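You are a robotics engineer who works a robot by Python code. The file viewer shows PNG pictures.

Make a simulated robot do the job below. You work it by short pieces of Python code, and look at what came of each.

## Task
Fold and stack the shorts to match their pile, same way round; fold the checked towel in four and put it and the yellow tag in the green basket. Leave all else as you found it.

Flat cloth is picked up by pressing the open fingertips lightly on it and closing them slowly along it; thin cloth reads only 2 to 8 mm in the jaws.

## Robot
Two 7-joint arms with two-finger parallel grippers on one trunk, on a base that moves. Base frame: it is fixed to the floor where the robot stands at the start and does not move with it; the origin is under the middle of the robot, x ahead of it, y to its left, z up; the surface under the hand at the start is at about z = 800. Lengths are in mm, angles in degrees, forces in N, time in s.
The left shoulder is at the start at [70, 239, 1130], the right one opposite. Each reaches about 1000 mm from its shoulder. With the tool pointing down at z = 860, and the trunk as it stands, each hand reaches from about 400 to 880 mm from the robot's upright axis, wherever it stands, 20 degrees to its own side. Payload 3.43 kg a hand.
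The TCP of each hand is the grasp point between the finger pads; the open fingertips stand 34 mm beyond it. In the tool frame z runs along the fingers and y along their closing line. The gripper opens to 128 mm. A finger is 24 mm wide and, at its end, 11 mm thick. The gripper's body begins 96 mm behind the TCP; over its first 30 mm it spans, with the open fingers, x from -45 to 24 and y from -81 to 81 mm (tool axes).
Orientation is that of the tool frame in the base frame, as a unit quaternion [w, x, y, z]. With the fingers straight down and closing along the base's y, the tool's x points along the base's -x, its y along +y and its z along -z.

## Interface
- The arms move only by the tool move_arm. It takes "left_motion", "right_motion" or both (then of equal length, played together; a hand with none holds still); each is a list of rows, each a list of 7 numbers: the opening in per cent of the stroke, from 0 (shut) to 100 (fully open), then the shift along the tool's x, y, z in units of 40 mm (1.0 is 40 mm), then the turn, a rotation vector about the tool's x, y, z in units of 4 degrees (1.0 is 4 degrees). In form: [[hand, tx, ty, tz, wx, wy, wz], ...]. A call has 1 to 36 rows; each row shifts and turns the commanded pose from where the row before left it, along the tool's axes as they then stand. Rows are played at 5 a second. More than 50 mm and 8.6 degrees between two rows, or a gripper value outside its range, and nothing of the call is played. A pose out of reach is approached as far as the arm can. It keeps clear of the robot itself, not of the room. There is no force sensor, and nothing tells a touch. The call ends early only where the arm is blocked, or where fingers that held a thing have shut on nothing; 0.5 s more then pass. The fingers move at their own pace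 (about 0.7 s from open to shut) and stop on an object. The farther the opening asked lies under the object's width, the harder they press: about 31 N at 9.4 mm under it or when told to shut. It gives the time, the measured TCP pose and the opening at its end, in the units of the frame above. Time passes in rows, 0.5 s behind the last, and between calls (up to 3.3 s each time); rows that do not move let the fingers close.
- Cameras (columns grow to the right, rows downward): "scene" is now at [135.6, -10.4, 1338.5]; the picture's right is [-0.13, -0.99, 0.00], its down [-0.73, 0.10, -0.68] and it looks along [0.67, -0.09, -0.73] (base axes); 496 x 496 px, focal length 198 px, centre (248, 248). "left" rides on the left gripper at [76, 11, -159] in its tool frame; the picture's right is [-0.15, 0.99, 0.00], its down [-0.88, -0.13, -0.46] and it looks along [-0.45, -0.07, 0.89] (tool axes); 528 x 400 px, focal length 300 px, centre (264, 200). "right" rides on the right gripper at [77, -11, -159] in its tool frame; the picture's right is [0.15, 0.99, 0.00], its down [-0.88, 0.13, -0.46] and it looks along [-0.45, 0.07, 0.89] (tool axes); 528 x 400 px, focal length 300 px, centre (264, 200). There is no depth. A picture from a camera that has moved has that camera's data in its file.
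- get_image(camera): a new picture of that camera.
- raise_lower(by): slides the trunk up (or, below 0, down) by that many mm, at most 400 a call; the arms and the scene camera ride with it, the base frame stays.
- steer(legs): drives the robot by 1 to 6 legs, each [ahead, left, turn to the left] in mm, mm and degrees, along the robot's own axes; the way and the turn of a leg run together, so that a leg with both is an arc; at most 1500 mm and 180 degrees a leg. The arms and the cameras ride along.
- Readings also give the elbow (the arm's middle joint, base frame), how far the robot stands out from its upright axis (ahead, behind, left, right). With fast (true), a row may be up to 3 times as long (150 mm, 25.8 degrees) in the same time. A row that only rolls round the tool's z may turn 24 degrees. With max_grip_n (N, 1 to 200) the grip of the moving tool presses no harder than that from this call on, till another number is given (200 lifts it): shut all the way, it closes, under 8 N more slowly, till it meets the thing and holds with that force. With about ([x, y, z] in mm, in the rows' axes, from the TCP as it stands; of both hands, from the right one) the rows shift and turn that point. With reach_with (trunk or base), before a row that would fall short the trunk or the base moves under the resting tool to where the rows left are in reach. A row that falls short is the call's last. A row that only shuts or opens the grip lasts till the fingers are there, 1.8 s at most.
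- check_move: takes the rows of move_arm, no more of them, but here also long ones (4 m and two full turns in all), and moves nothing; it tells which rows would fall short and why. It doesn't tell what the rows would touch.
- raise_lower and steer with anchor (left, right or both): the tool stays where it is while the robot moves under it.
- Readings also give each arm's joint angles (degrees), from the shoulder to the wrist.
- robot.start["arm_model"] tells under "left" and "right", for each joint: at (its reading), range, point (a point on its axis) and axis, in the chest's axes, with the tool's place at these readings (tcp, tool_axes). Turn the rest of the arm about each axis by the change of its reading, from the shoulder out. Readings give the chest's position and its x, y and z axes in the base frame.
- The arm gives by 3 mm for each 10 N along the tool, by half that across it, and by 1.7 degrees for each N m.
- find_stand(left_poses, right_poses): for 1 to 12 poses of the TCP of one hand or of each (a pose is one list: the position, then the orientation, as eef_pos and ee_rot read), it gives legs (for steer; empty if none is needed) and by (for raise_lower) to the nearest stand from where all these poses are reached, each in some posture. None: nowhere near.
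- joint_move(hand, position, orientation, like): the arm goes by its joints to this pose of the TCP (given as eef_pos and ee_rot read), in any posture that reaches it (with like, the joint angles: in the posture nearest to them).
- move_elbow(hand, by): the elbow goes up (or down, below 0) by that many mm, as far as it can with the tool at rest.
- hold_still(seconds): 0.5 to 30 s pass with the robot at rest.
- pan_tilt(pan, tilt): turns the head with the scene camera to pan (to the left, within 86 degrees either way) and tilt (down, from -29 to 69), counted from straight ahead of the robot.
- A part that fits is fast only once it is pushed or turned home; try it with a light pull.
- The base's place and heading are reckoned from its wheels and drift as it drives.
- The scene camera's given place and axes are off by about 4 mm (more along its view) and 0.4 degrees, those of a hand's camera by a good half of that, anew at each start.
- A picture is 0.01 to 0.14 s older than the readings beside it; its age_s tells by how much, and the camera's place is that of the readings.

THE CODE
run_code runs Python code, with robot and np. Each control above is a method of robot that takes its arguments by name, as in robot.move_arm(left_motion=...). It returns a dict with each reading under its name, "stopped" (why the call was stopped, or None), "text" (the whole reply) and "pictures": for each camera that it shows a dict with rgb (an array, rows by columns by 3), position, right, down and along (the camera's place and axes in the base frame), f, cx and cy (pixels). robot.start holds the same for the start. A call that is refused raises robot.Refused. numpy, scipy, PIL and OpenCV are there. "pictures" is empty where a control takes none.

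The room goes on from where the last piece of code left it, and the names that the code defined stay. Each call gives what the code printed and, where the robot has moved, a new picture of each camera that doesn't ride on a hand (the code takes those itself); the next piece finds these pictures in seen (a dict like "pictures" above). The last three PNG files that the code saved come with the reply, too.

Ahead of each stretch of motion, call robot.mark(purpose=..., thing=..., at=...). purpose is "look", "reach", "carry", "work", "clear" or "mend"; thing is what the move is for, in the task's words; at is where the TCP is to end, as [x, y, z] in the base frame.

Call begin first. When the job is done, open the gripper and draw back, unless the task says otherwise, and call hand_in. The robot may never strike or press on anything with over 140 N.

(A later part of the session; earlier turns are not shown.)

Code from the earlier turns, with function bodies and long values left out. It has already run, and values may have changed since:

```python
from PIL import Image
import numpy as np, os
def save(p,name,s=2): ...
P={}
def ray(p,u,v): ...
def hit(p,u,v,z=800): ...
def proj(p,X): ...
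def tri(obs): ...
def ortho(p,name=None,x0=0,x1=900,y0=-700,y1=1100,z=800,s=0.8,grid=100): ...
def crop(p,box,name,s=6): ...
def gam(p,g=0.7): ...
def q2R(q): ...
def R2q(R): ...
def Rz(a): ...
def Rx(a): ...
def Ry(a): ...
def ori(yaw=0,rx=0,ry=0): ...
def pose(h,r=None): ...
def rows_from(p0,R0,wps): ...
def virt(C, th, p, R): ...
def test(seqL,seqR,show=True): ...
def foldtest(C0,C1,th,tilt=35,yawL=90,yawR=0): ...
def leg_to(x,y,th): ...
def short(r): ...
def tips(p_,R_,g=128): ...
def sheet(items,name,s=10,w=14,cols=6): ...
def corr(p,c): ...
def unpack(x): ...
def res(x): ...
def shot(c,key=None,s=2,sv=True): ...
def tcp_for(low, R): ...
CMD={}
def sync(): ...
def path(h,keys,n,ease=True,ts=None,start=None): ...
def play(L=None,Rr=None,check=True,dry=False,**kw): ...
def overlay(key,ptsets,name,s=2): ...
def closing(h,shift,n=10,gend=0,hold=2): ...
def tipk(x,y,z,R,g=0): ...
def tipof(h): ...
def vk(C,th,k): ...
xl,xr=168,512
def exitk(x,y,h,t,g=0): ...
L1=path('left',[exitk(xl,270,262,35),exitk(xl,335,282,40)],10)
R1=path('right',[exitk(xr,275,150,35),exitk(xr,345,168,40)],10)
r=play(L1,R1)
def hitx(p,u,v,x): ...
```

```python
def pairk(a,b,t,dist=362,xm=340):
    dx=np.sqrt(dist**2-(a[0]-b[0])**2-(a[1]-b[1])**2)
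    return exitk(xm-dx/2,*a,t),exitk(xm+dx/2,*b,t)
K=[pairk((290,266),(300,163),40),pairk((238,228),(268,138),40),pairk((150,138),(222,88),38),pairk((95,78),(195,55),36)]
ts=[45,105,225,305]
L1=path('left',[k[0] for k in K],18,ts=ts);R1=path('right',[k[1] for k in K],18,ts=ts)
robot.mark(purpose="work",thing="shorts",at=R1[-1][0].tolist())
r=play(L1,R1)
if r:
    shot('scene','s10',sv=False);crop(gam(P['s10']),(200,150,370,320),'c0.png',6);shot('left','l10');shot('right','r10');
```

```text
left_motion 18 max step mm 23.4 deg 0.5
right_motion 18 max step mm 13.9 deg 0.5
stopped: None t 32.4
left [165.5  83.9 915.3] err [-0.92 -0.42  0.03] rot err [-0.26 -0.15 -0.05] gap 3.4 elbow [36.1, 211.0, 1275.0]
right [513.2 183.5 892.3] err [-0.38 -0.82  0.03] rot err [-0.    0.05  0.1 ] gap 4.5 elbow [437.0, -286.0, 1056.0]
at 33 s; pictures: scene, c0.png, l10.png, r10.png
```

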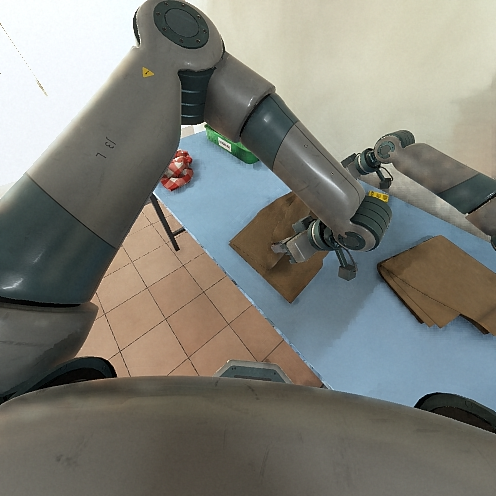

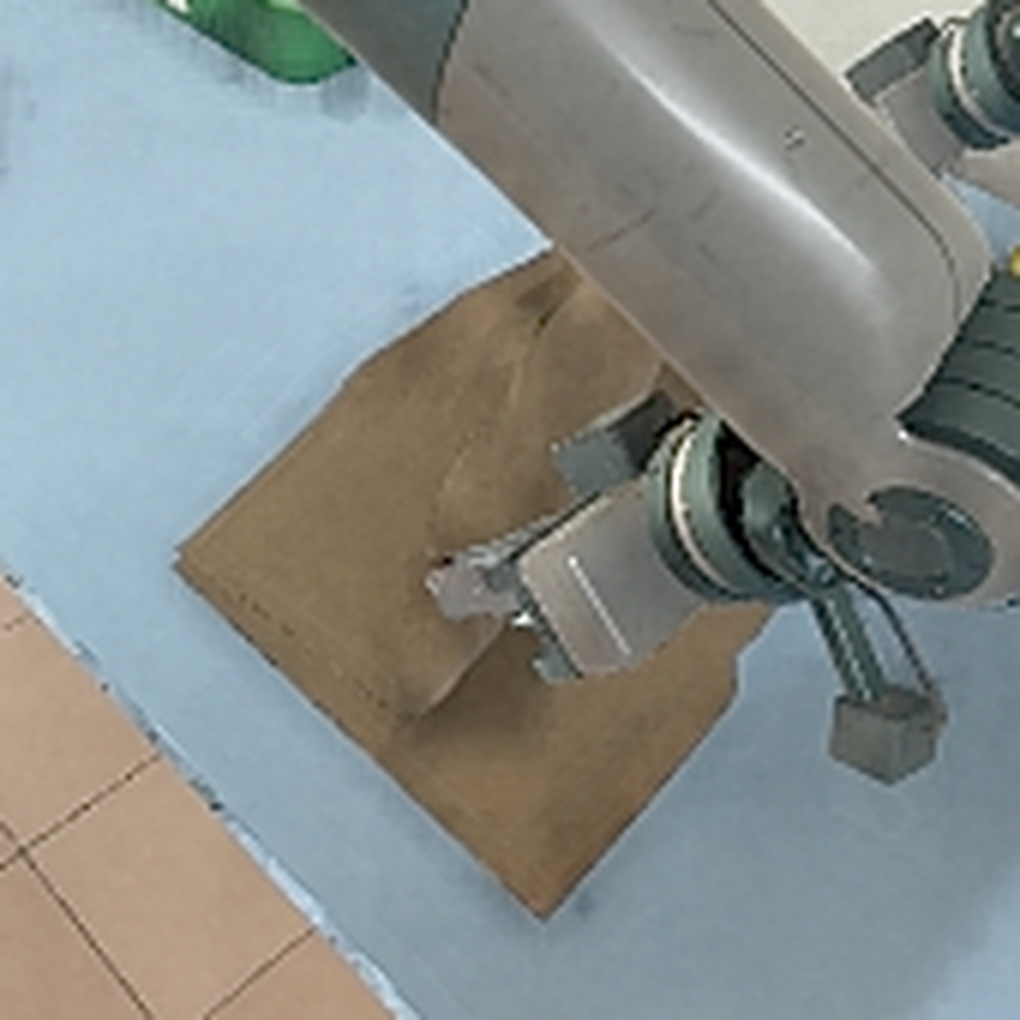

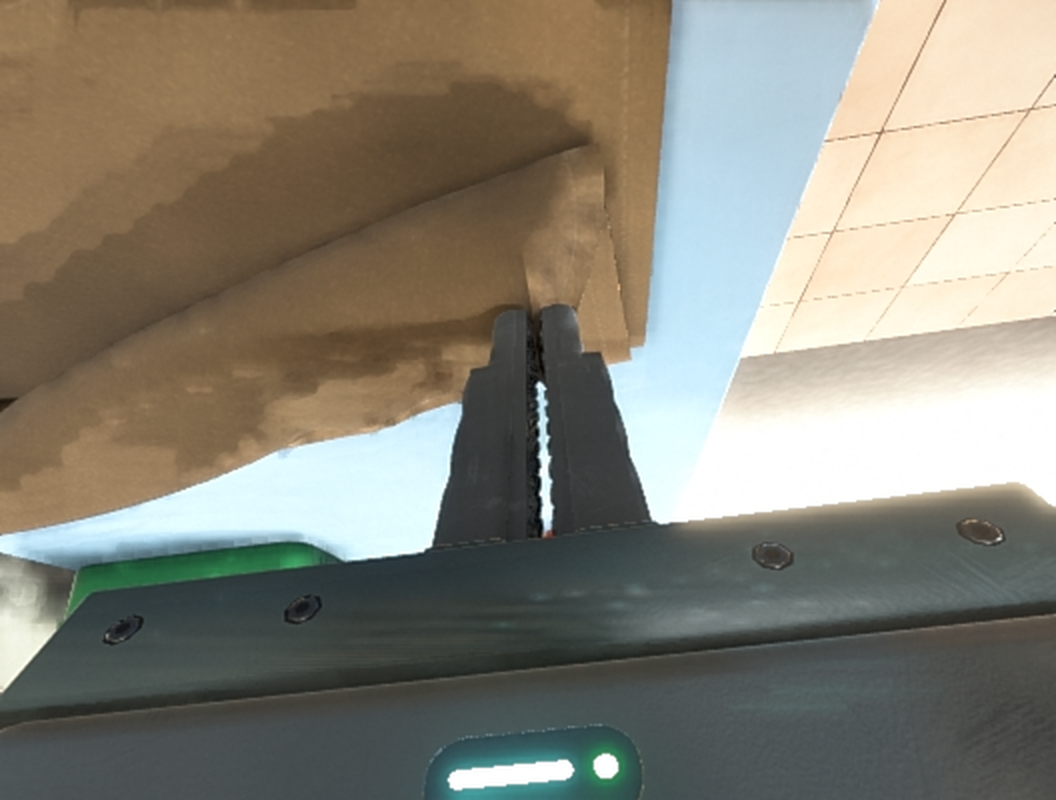

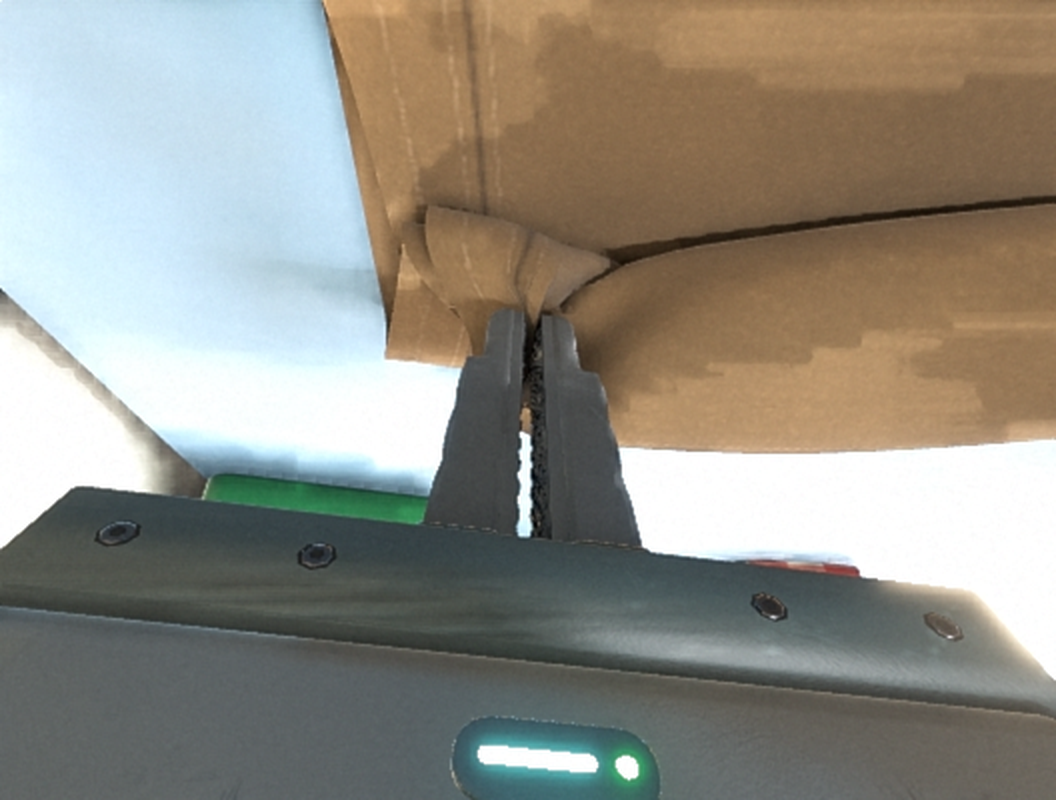

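```python
print('fold waist',hit(P['r10'],386/2,357/2,808),hit(P['r10'],386/2,357/2,815))
print('inner flap',hit(P['l10'],629/2,360/2,807),'base',hit(P['l10'],643/2,346/2,803))
print('fold crotch',hit(P['s10'],200+352/6,150+372/6,810),hit(P['s10'],200+465/6,150+295/6,812),hit(P['s10'],200+555/6,150+248/6,812))
print('bend',[hit(P['l10'],u/2,v/2,810) for u,v in [(590,146),(400,213),(200,303),(20,400)]])
print('bend',[hit(P['r10'],u/2,v/2,810) for u,v in [(430,207),(620,262),(800,222),(1040,203)]])
ortho(P['s10'],'o.png',x0=50,x1=650,y0=-100,y1=400,z=805,s=1.6,grid=50)
```

```text
fold waist [583.57 326.59 808.  ] [581.11 314.16 815.  ]
inner flap [115.37 267.71 807.  ] base [106.08 259.43 803.  ]
fold crotch [287.29 308.05 810.  ] [395.54 312.98 812.  ] [480.42 307.62 812.  ]
bend [array([135.6 ,  93.35, 810.  ]), array([216.82, 111.85, 810.  ]), array([329.59, 149.02, 810.  ]), array([482.66, 210.62, 810.  ])]
bend [array([555.17, 202.  , 810.  ]), array([476.59, 216.87, 810.  ]), array([418.13, 180.9 , 810.  ]), array([346.11, 156.38, 810.  ])]
at 33 s; pictures: o.png
```

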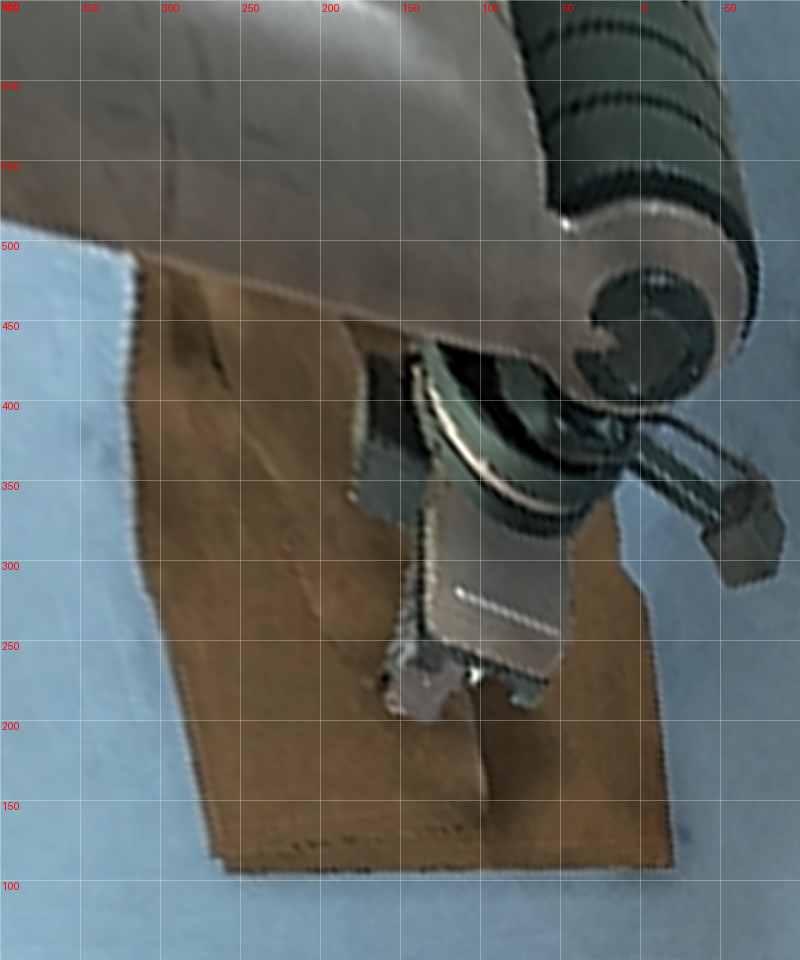

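```python
for tl,tr in [(50,50),(45,45),(40,45),(36,45),(36,40),(32,40)]:
    L1=path('left',[exitk(162,38,28,tl)],6);R1=path('right',[exitk(510,158,28,tr)],6)
    tx=test(L1,R1,False)['text'];print(tl,tr,tx[:150])
    if 'every row' in tx: break
robot.mark(purpose="work",thing="shorts",at=R1[-1][0].tolist())
r=play(L1,R1)
if r:
    shot('scene','s11',sv=False);crop(gam(P['s11']),(200,150,370,320),'c0.png',6);shot('left','l11');shot('right','r11');
```

```text
50 50 left hand would fall short: row 6 (row 6: joint 2, 6, 7 at its end (1 is at the shoulder); short by 4.0 mm and 1.0 degrees; the last pose is in reach 
45 45 every row is in reach
left_motion 6 max step mm 17.5 deg 1.9
right_motion 6 max step mm 11.0 deg 1.9
stopped: None t 34.7
left [162.5  22.7 863.3] err [0.5  0.61 0.13] rot err [-0.18  0.02 -0.26] gap 3.4 elbow [86.0, 141.0, 1200.0]
right [509.6 141.2 863.2] err [-0.4  -0.89  0.03] rot err [0.05 0.12 0.14] gap 4.5 elbow [430.0, -357.0, 1026.0]
at 35 s; pictures: scene, c0.png, l11.png, r11.png
```

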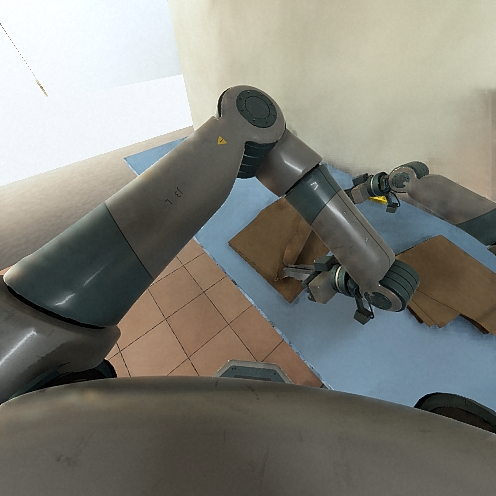

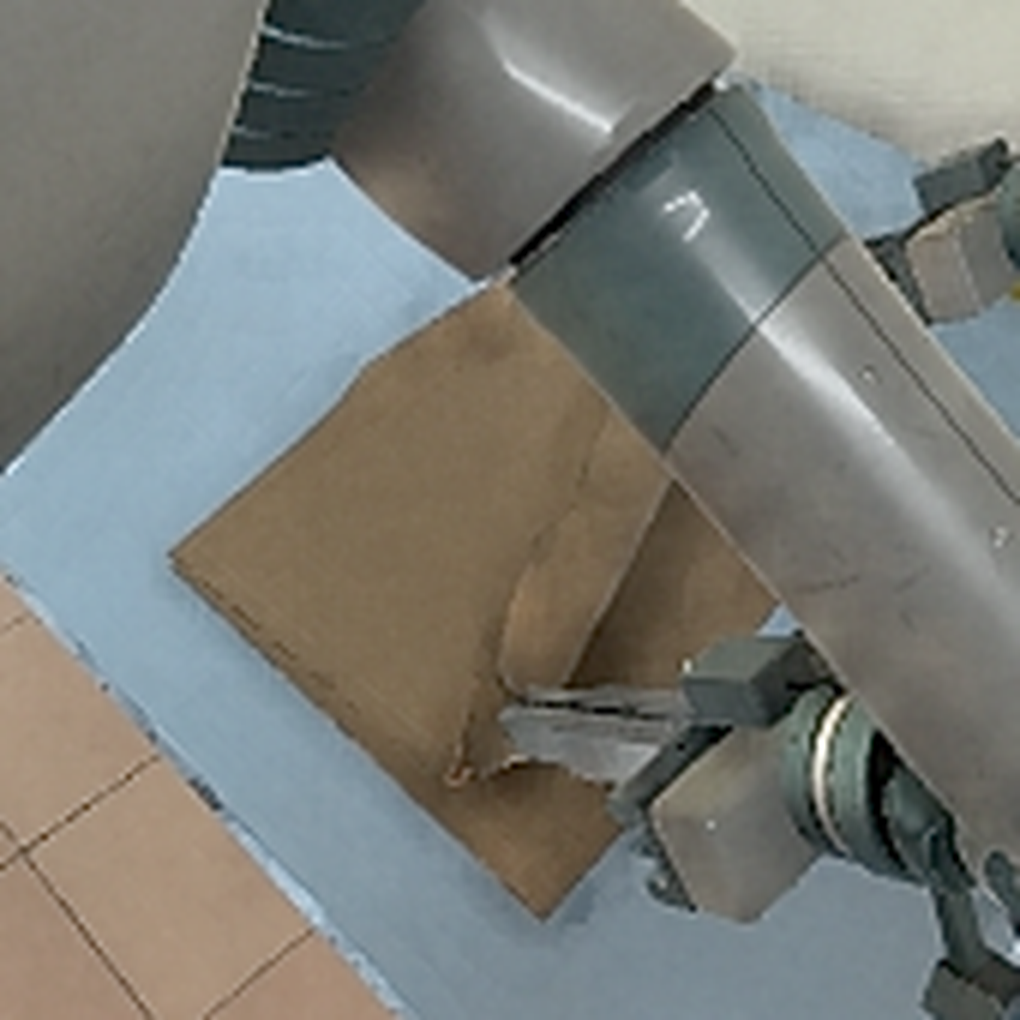

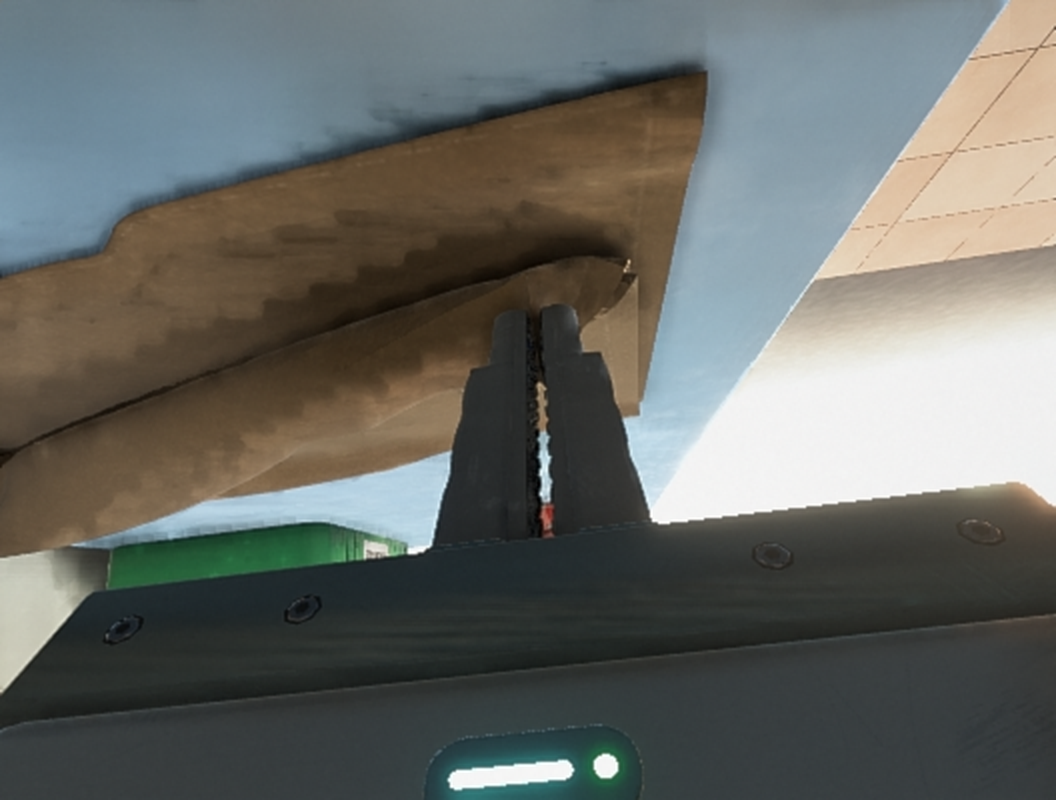

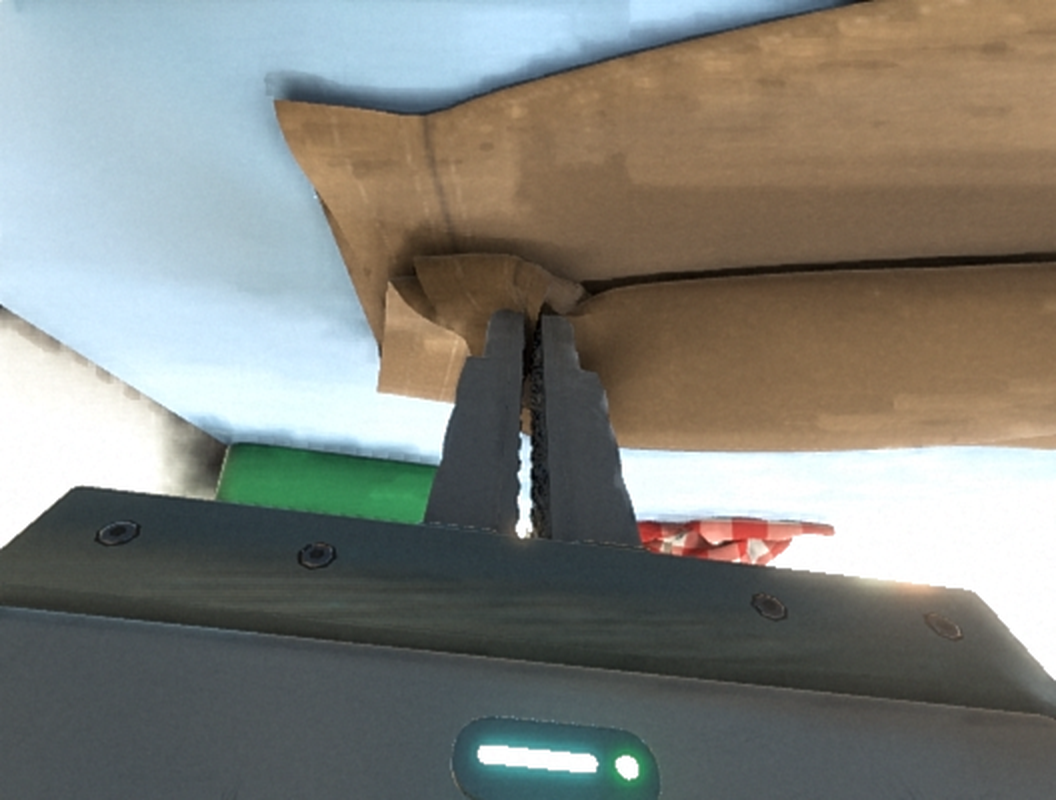

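```python
print('fold waist',hit(P['r11'],377/2,391/2,815),tri([(P['r11'],377/2,391/2),(P['r10'],386/2,357/2)]))
print('WR',hit(P['r11'],274/2,100/2,808),tri([(P['r11'],274/2,100/2),(P['r7'],375/2,132/2)]))
print('HR',hit(P['l11'],707/2,71/2,803),tri([(P['l11'],707/2,71/2),(P['s9'],200+545/6,140+982/6)]))
print('fold',[hit(P['s11'],200+u/6,150+v/6,812) for u,v in [(168,556),(360,368),(470,295)]])
print('bend',[hit(P['l11'],u/2,v/2,812) for u,v in [(590,258),(400,310),(200,378),(20,450)]])
print('bend',[hit(P['r11'],u/2,v/2,812) for u,v in [(430,257),(620,287),(800,272),(1040,265)]])
ortho(P['s11'],'o.png',x0=50,x1=650,y0=-100,y1=400,z=812,s=1.6,grid=50)
```

```text
fold waist [586.46 324.02 815.  ] (array([580.53, 302.04, 821.73]), [array([1.6, 0.2]), array([-1.7, -0.3])])
WR [584.92 102.98 808.  ] (array([585.46, 105.48, 805.86]), [array([1.3, 0.3]), array([-0.7, -0.4])])
HR [107.88 -20.45 803.  ] (array([108.56, -20.34, 803.7 ]), [array([-1.1,  1.4]), array([-0. ,  0.3])])
fold [array([104.79, 261.21, 812.  ]), array([292.46, 305.43, 812.  ]), array([398.39, 310.28, 812.  ])]
bend [array([139.62,  44.92, 812.  ]), array([214.25,  61.7 , 812.  ]), array([319.71,  96.83, 812.  ]), array([468.38, 157.56, 812.  ])]
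bend [array([546.93, 163.24, 812.  ]), array([477.32, 164.75, 812.  ]), array([423.28, 138.08, 812.  ]), array([360.08, 115.52, 812.  ])]
at 35 s; pictures: o.png
```

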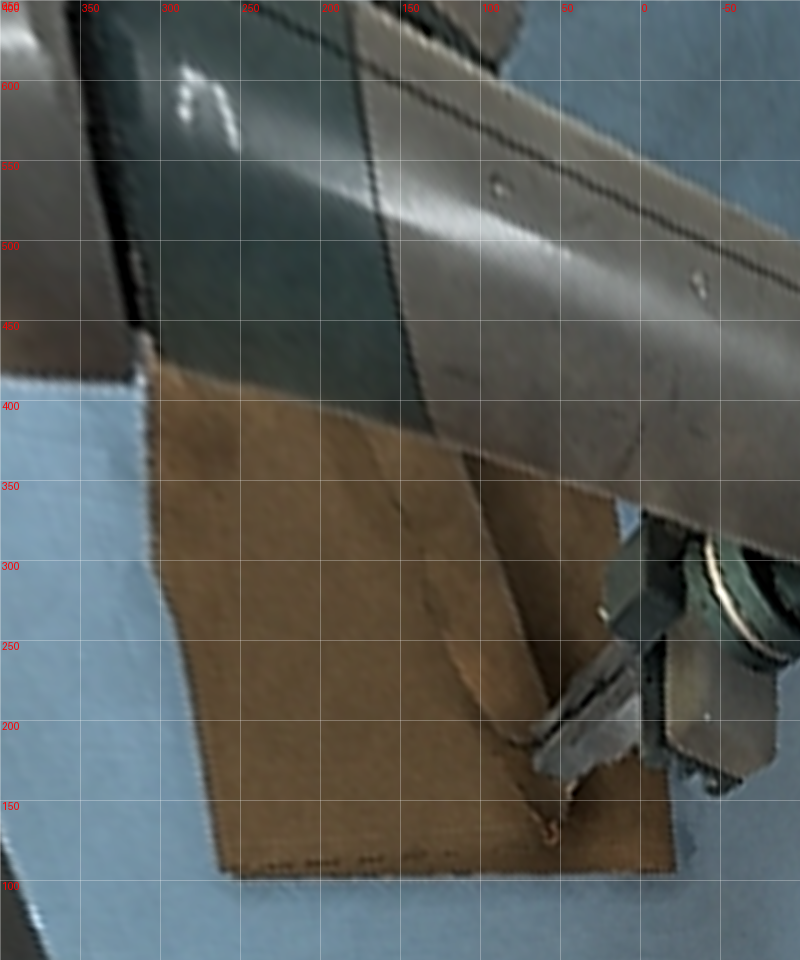

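```python
def seg(h,specs):
    out=[];st=CMD[h]
    for keys,n,*o in specs:
        w=path(h,keys,n,start=st,**(o[0] if o else {}));out+=w;st=w[-1]
    return out
def wg(k,g,d=(0,0,0)): return (k[0]+np.array(d,float),k[1],g)
kl=exitk(161,33,22,45);kr=exitk(511,142,22,45)
L1=seg('left',[([kl],3),([wg(kl,45)],3,dict(ease=False))]);R1=seg('right',[([kr],3),([wg(kr,45)],3,dict(ease=False))])
robot.mark(purpose="work",thing="shorts",at=kr[0].tolist())
L2=path('left',[exitk(165,0,35,38,45),exitk(175,-25,85,15,60)],7,start=L1[-1]);R2=path('right',[exitk(511,100,35,40,45),exitk(505,60,85,20,60)],7,start=R1[-1])
play(L1+L2,R1+R2,dry=True)
r=play(L1,R1)
robot.mark(purpose="clear",thing="shorts",at=R2[-1][0].tolist())
r=play(L2,R2)
if r:
    shot('scene','s12',sv=False);crop(gam(P['s12']),(200,150,370,320),'c0.png',6);shot('left','l12');shot('right','r12');
```

```text
left_motion 13 max step mm 17.5 deg 5.9
right_motion 13 max step mm 18.4 deg 5.7
CHECK: every row is in reach
left_motion 6 max step mm 3.4 deg 0.0
right_motion 6 max step mm 7.4 deg 0.0
stopped: None t 41.0
left [159.9  16.9 857.4] err [-1.1  -0.19  0.23] rot err [-0.1   0.03 -0.07] gap 45.4 elbow [86.0, 161.0, 1139.0]
right [510.8 125.4 857.3] err [-0.2  -0.69  0.13] rot err [-0.21  0.07  0.03] gap 45.4 elbow [429.0, -371.0, 1024.0]
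left_motion 7 max step mm 17.5 deg 5.9
right_motion 7 max step mm 18.4 deg 5.7
stopped: None t 43.2
left [174.  -23.  923.9] err [-1.   -0.31  0.08] rot err [-0.05 -0.2   0.3 ] gap 58.5 elbow [50.0, 228.0, 1199.0]
right [504.5  58.4 924. ] err [-0.5  -0.78  0.12] rot err [0.12 0.08 0.01] gap 60.5 elbow [442.0, -353.0, 1094.0]
at 43 s; pictures: scene, c0.png, l12.png, r12.png
```

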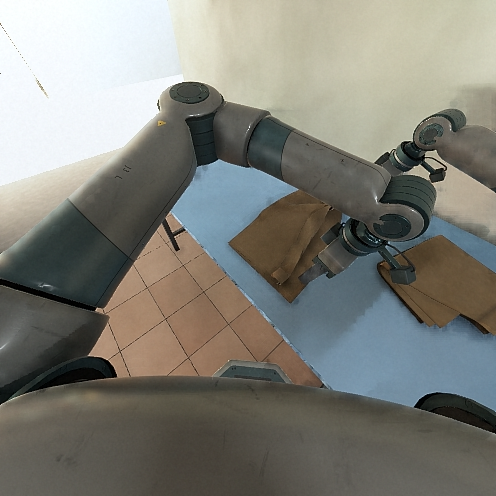

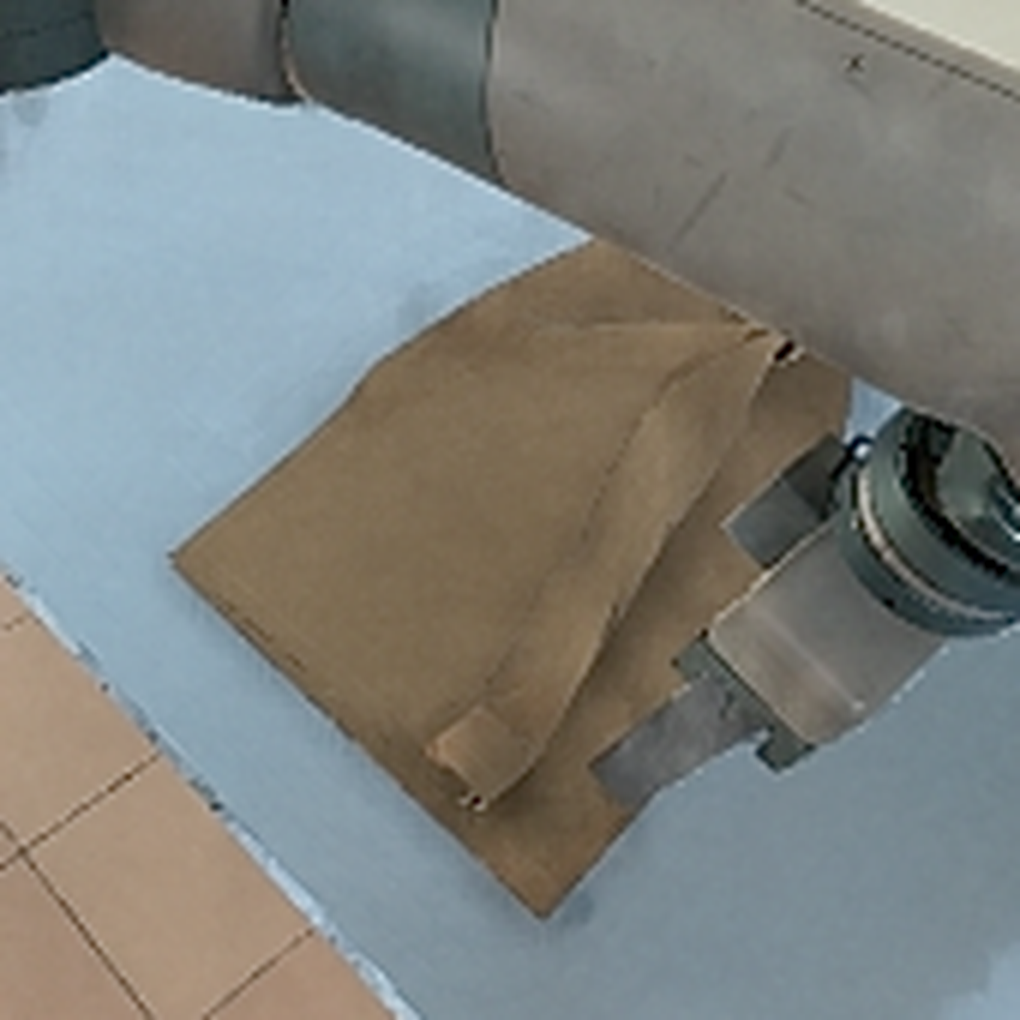

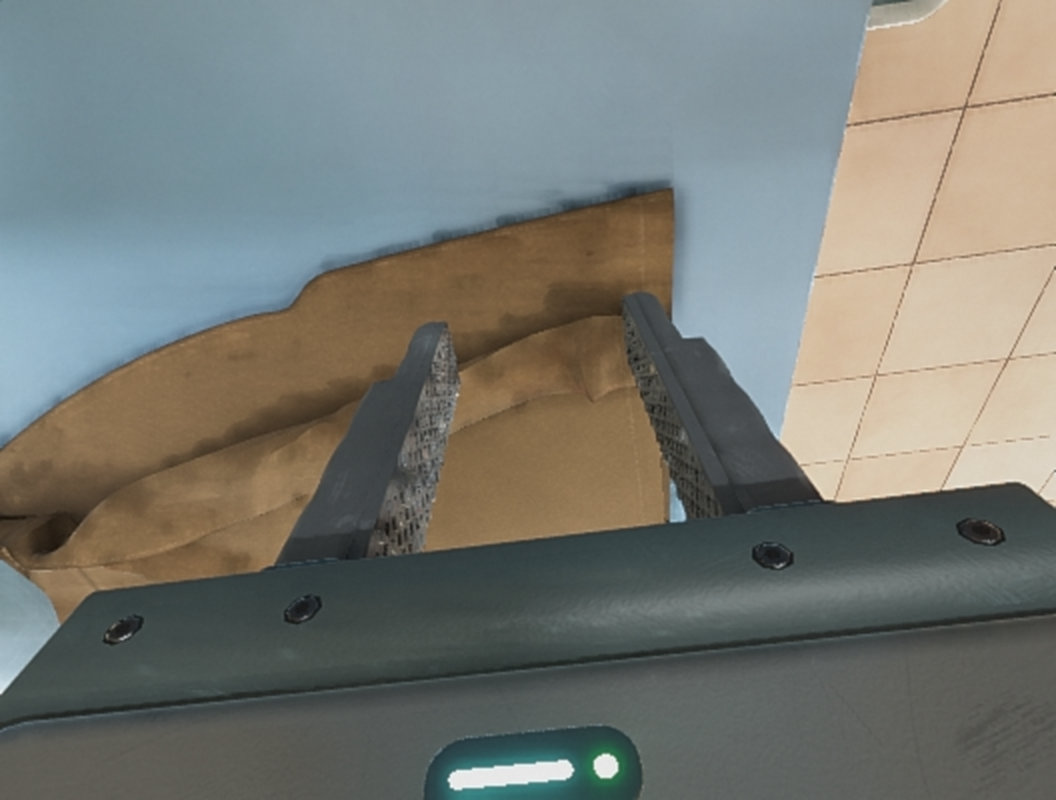

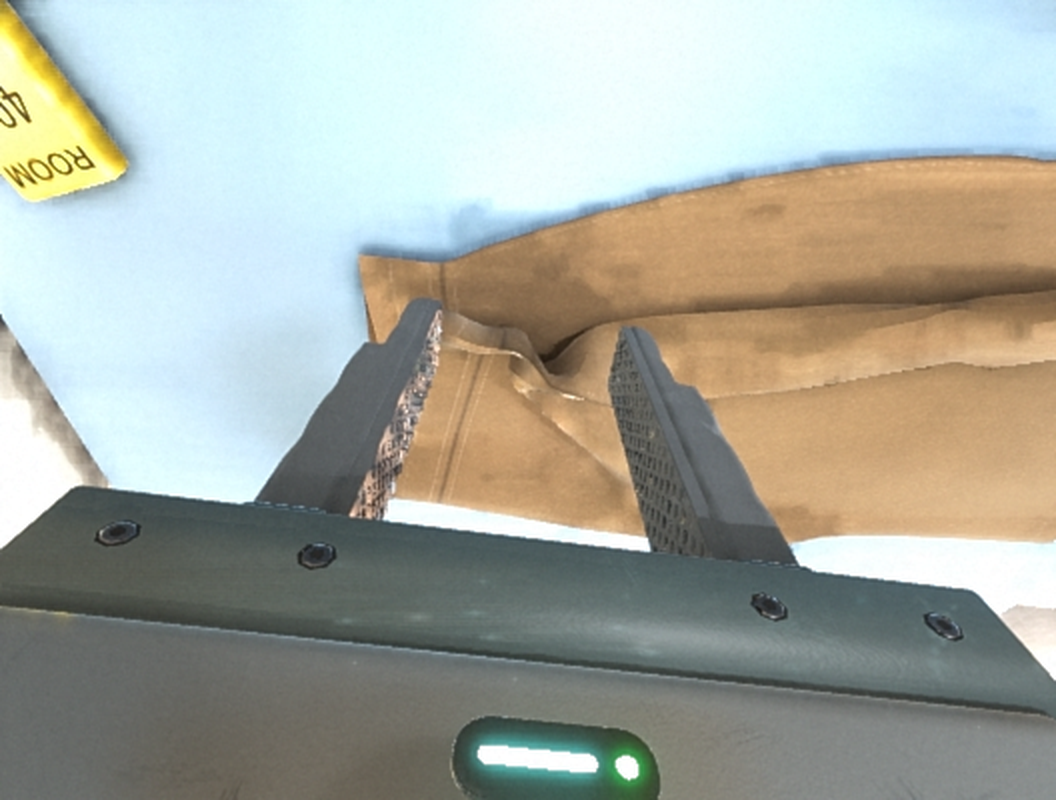

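```python
a=ortho(gam(P['l12']),None,x0=80,x1=620,y0=-50,y1=340,z=815,s=1.7,grid=50)
b=ortho(P['r12'],None,x0=80,x1=620,y0=-50,y1=340,z=815,s=1.7,grid=50)
c=ortho(gam(P['s12']),None,x0=80,x1=620,y0=-50,y1=340,z=815,s=1.7,grid=50)
I=Image.new('RGB',(a.width*3,a.height));[I.paste(k,(i*a.width,0)) for i,k in enumerate([a,b,c])];I.save('o.png')
crop(gam(P['r12'],1.2),(170,110,350,270),'c1.png',6)
print(tri([(P['l12'],594/2,402/2),(P['s12'],200+478/6,150+705/6)]))
```

```text
(array([152.82,  69.14, 836.37]), [array([-0.1,  0.2]), array([-0. ,  0.1])])
at 43 s; pictures: o.png, c1.png
```

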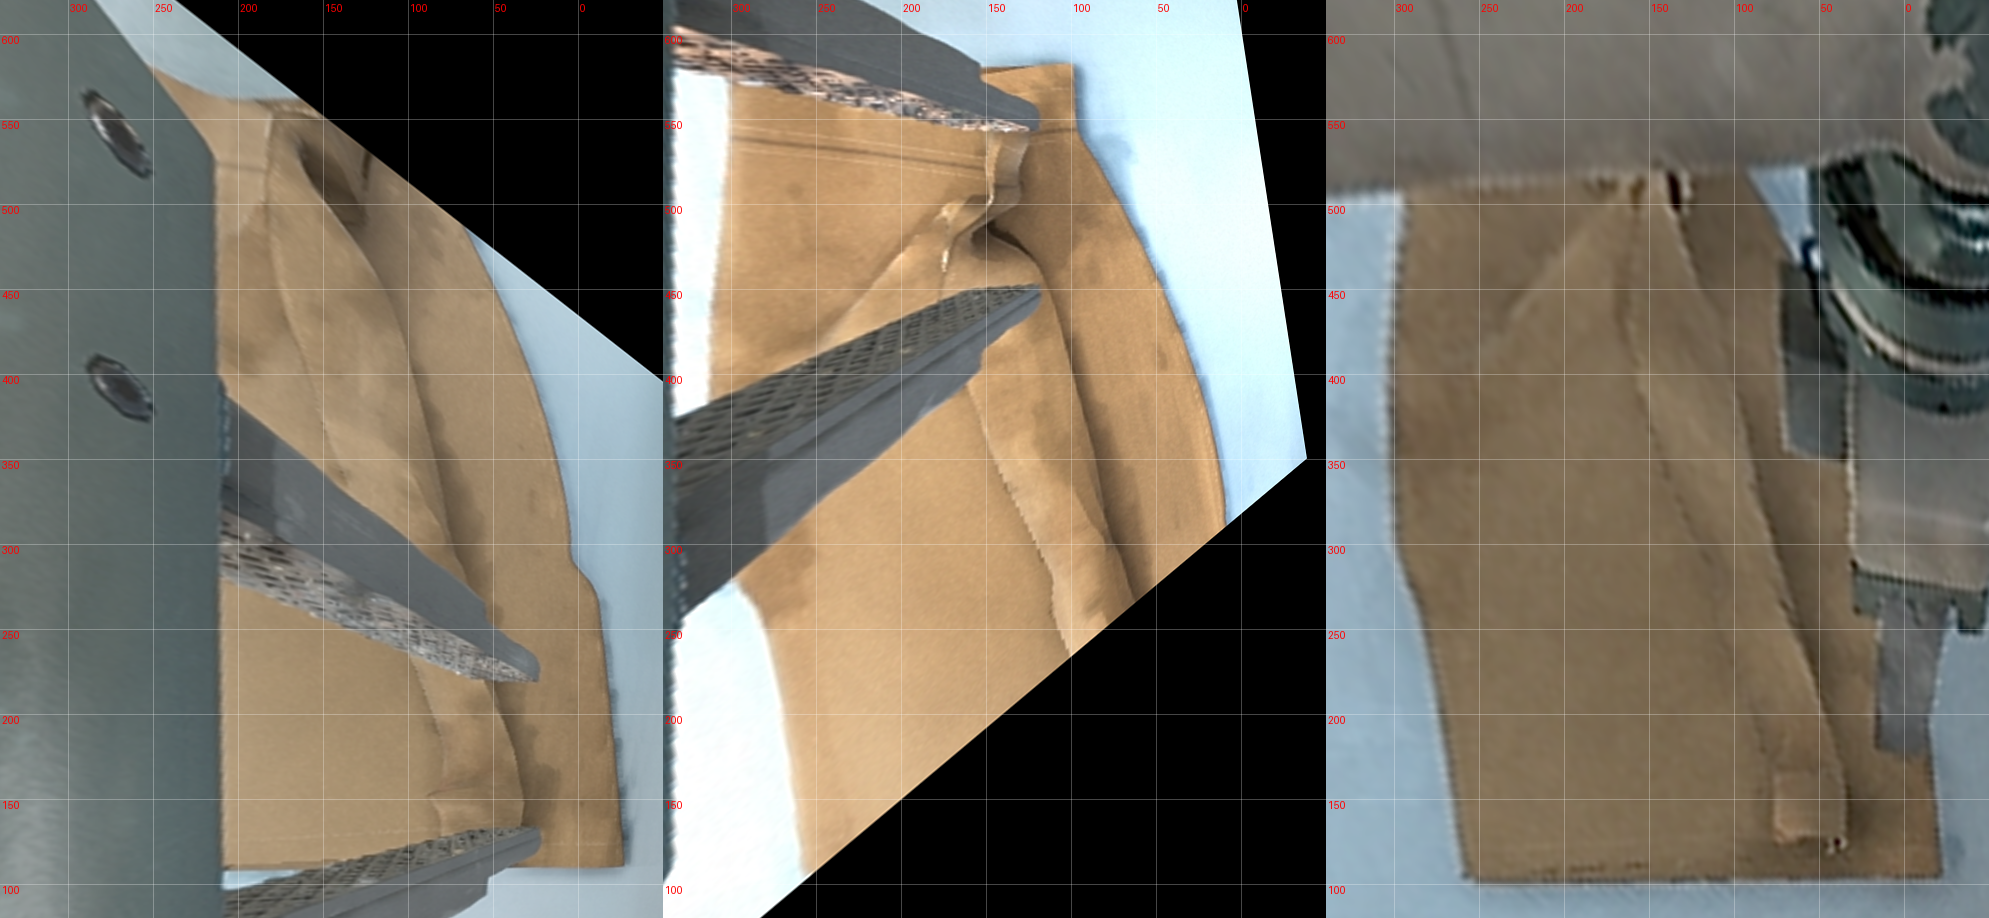

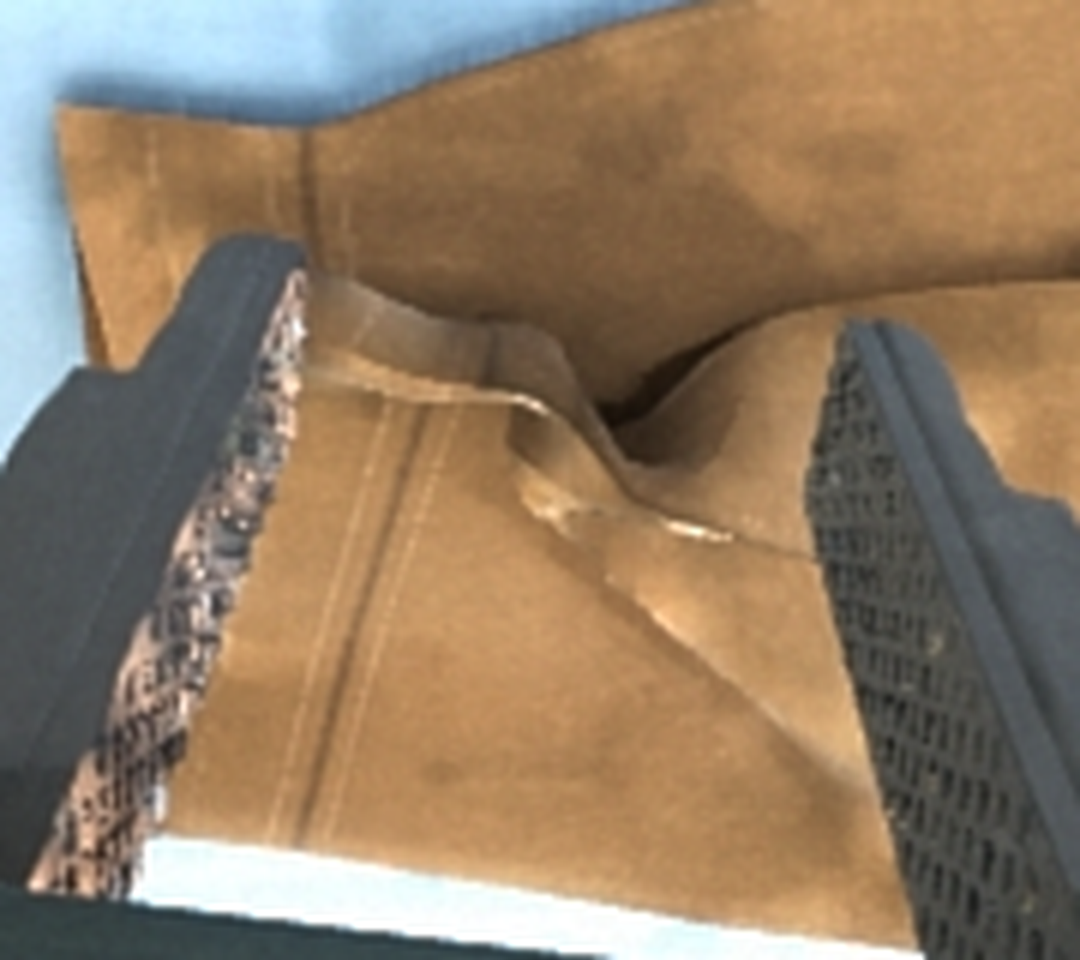

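```python
V=ori(90,0)
L1=seg('left',[([tipk(205,100,868,ori(90,5),90),tipk(215,148,840,V,90),tipk(215,150,808,V,90)],9)])
R1=seg('right',[([tipk(470,150,868,ori(90,5),120),tipk(458,198,840,V,120),tipk(458,198,808,V,120)],9)])
L2=path('left',[tipk(205,70,808,V,90),tipk(192,-10,808,V,90),tipk(188,-40,825,V,90),tipk(188,-55,880,V,90)],16,start=L1[-1])
R2=path('right',[tipk(472,125,808,V,120),tipk(488,50,808,V,120),tipk(492,20,825,V,120),tipk(492,5,880,V,120)],16,start=R1[-1])
play(L1+L2,R1+R2,dry=True)
robot.mark(purpose="mend",thing="shorts",at=R2[-1][0].tolist())
r=play(L1+L2,R1+R2)
if r:
    shot('scene','s13',sv=False);crop(gam(P['s13']),(200,150,370,320),'c0.png',6);shot('left','l13');shot('right','r13');
```

```text
left_motion 25 max step mm 34.9 deg 2.6
right_motion 25 max step mm 31.8 deg 4.1
CHECK: every row is in reach
left_motion 25 max step mm 34.9 deg 2.6
right_motion 25 max step mm 31.8 deg 4.1
stopped: None t 49.1
left [186.9 -55.2 914.4] err [-1.1 -0.2  0.4] rot err [ 0.16 -0.    0.16] gap 89.6 elbow [42.0, 250.0, 1152.0]
right [491.2   3.6 914. ] err [-0.8 -1.4  0. ] rot err [ 0.08 -0.08  0.16] gap 120.4 elbow [445.0, -332.0, 1115.0]
at 49 s; pictures: scene, c0.png, l13.png, r13.png
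```

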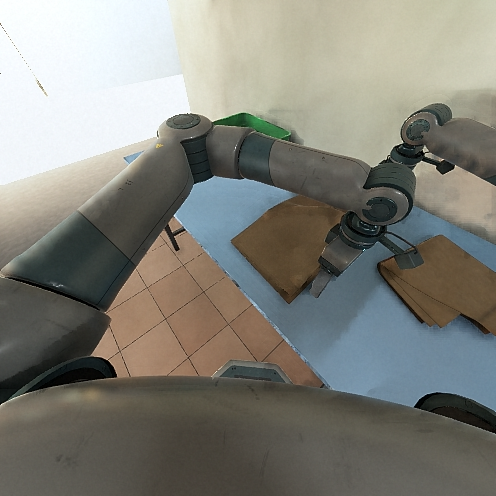

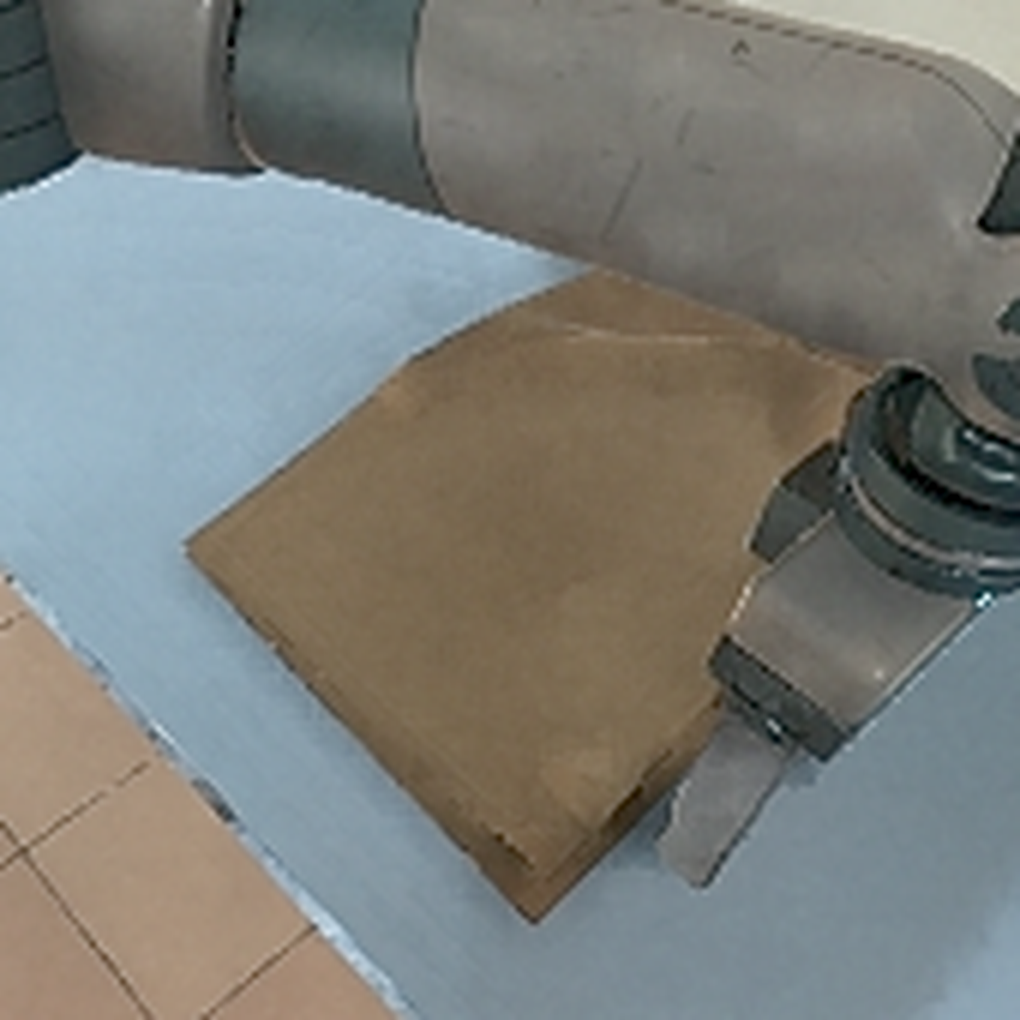

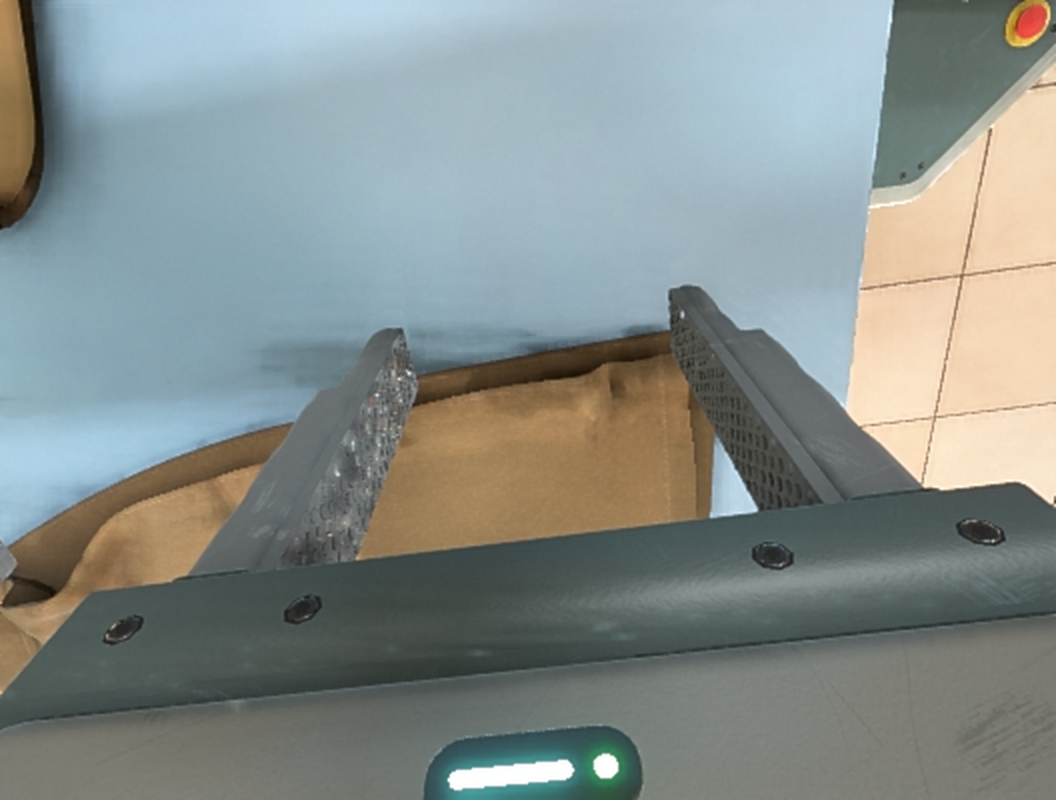

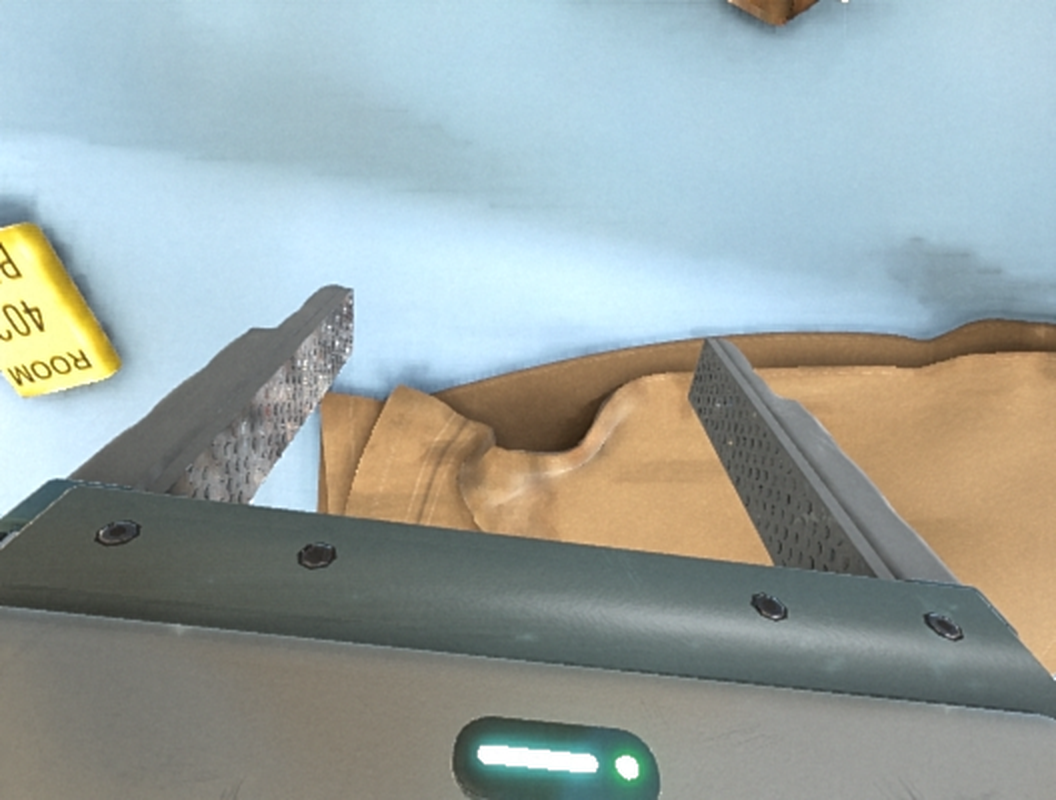

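```python
def multi(keys,name,**k):
    ims=[ortho(gam(P[q],0.8),None,**k) for q in keys];a=ims[0]
    I=Image.new('RGB',(a.width*len(ims),a.height));[I.paste(m,(i*a.width,0)) for i,m in enumerate(ims)];I.save(name)
multi(['l13','r13','s13'],'o.png',x0=80,x1=620,y0=-50,y1=340,z=807,s=1.7,grid=50)
```

```text
at 49 s; pictures: o.png
```

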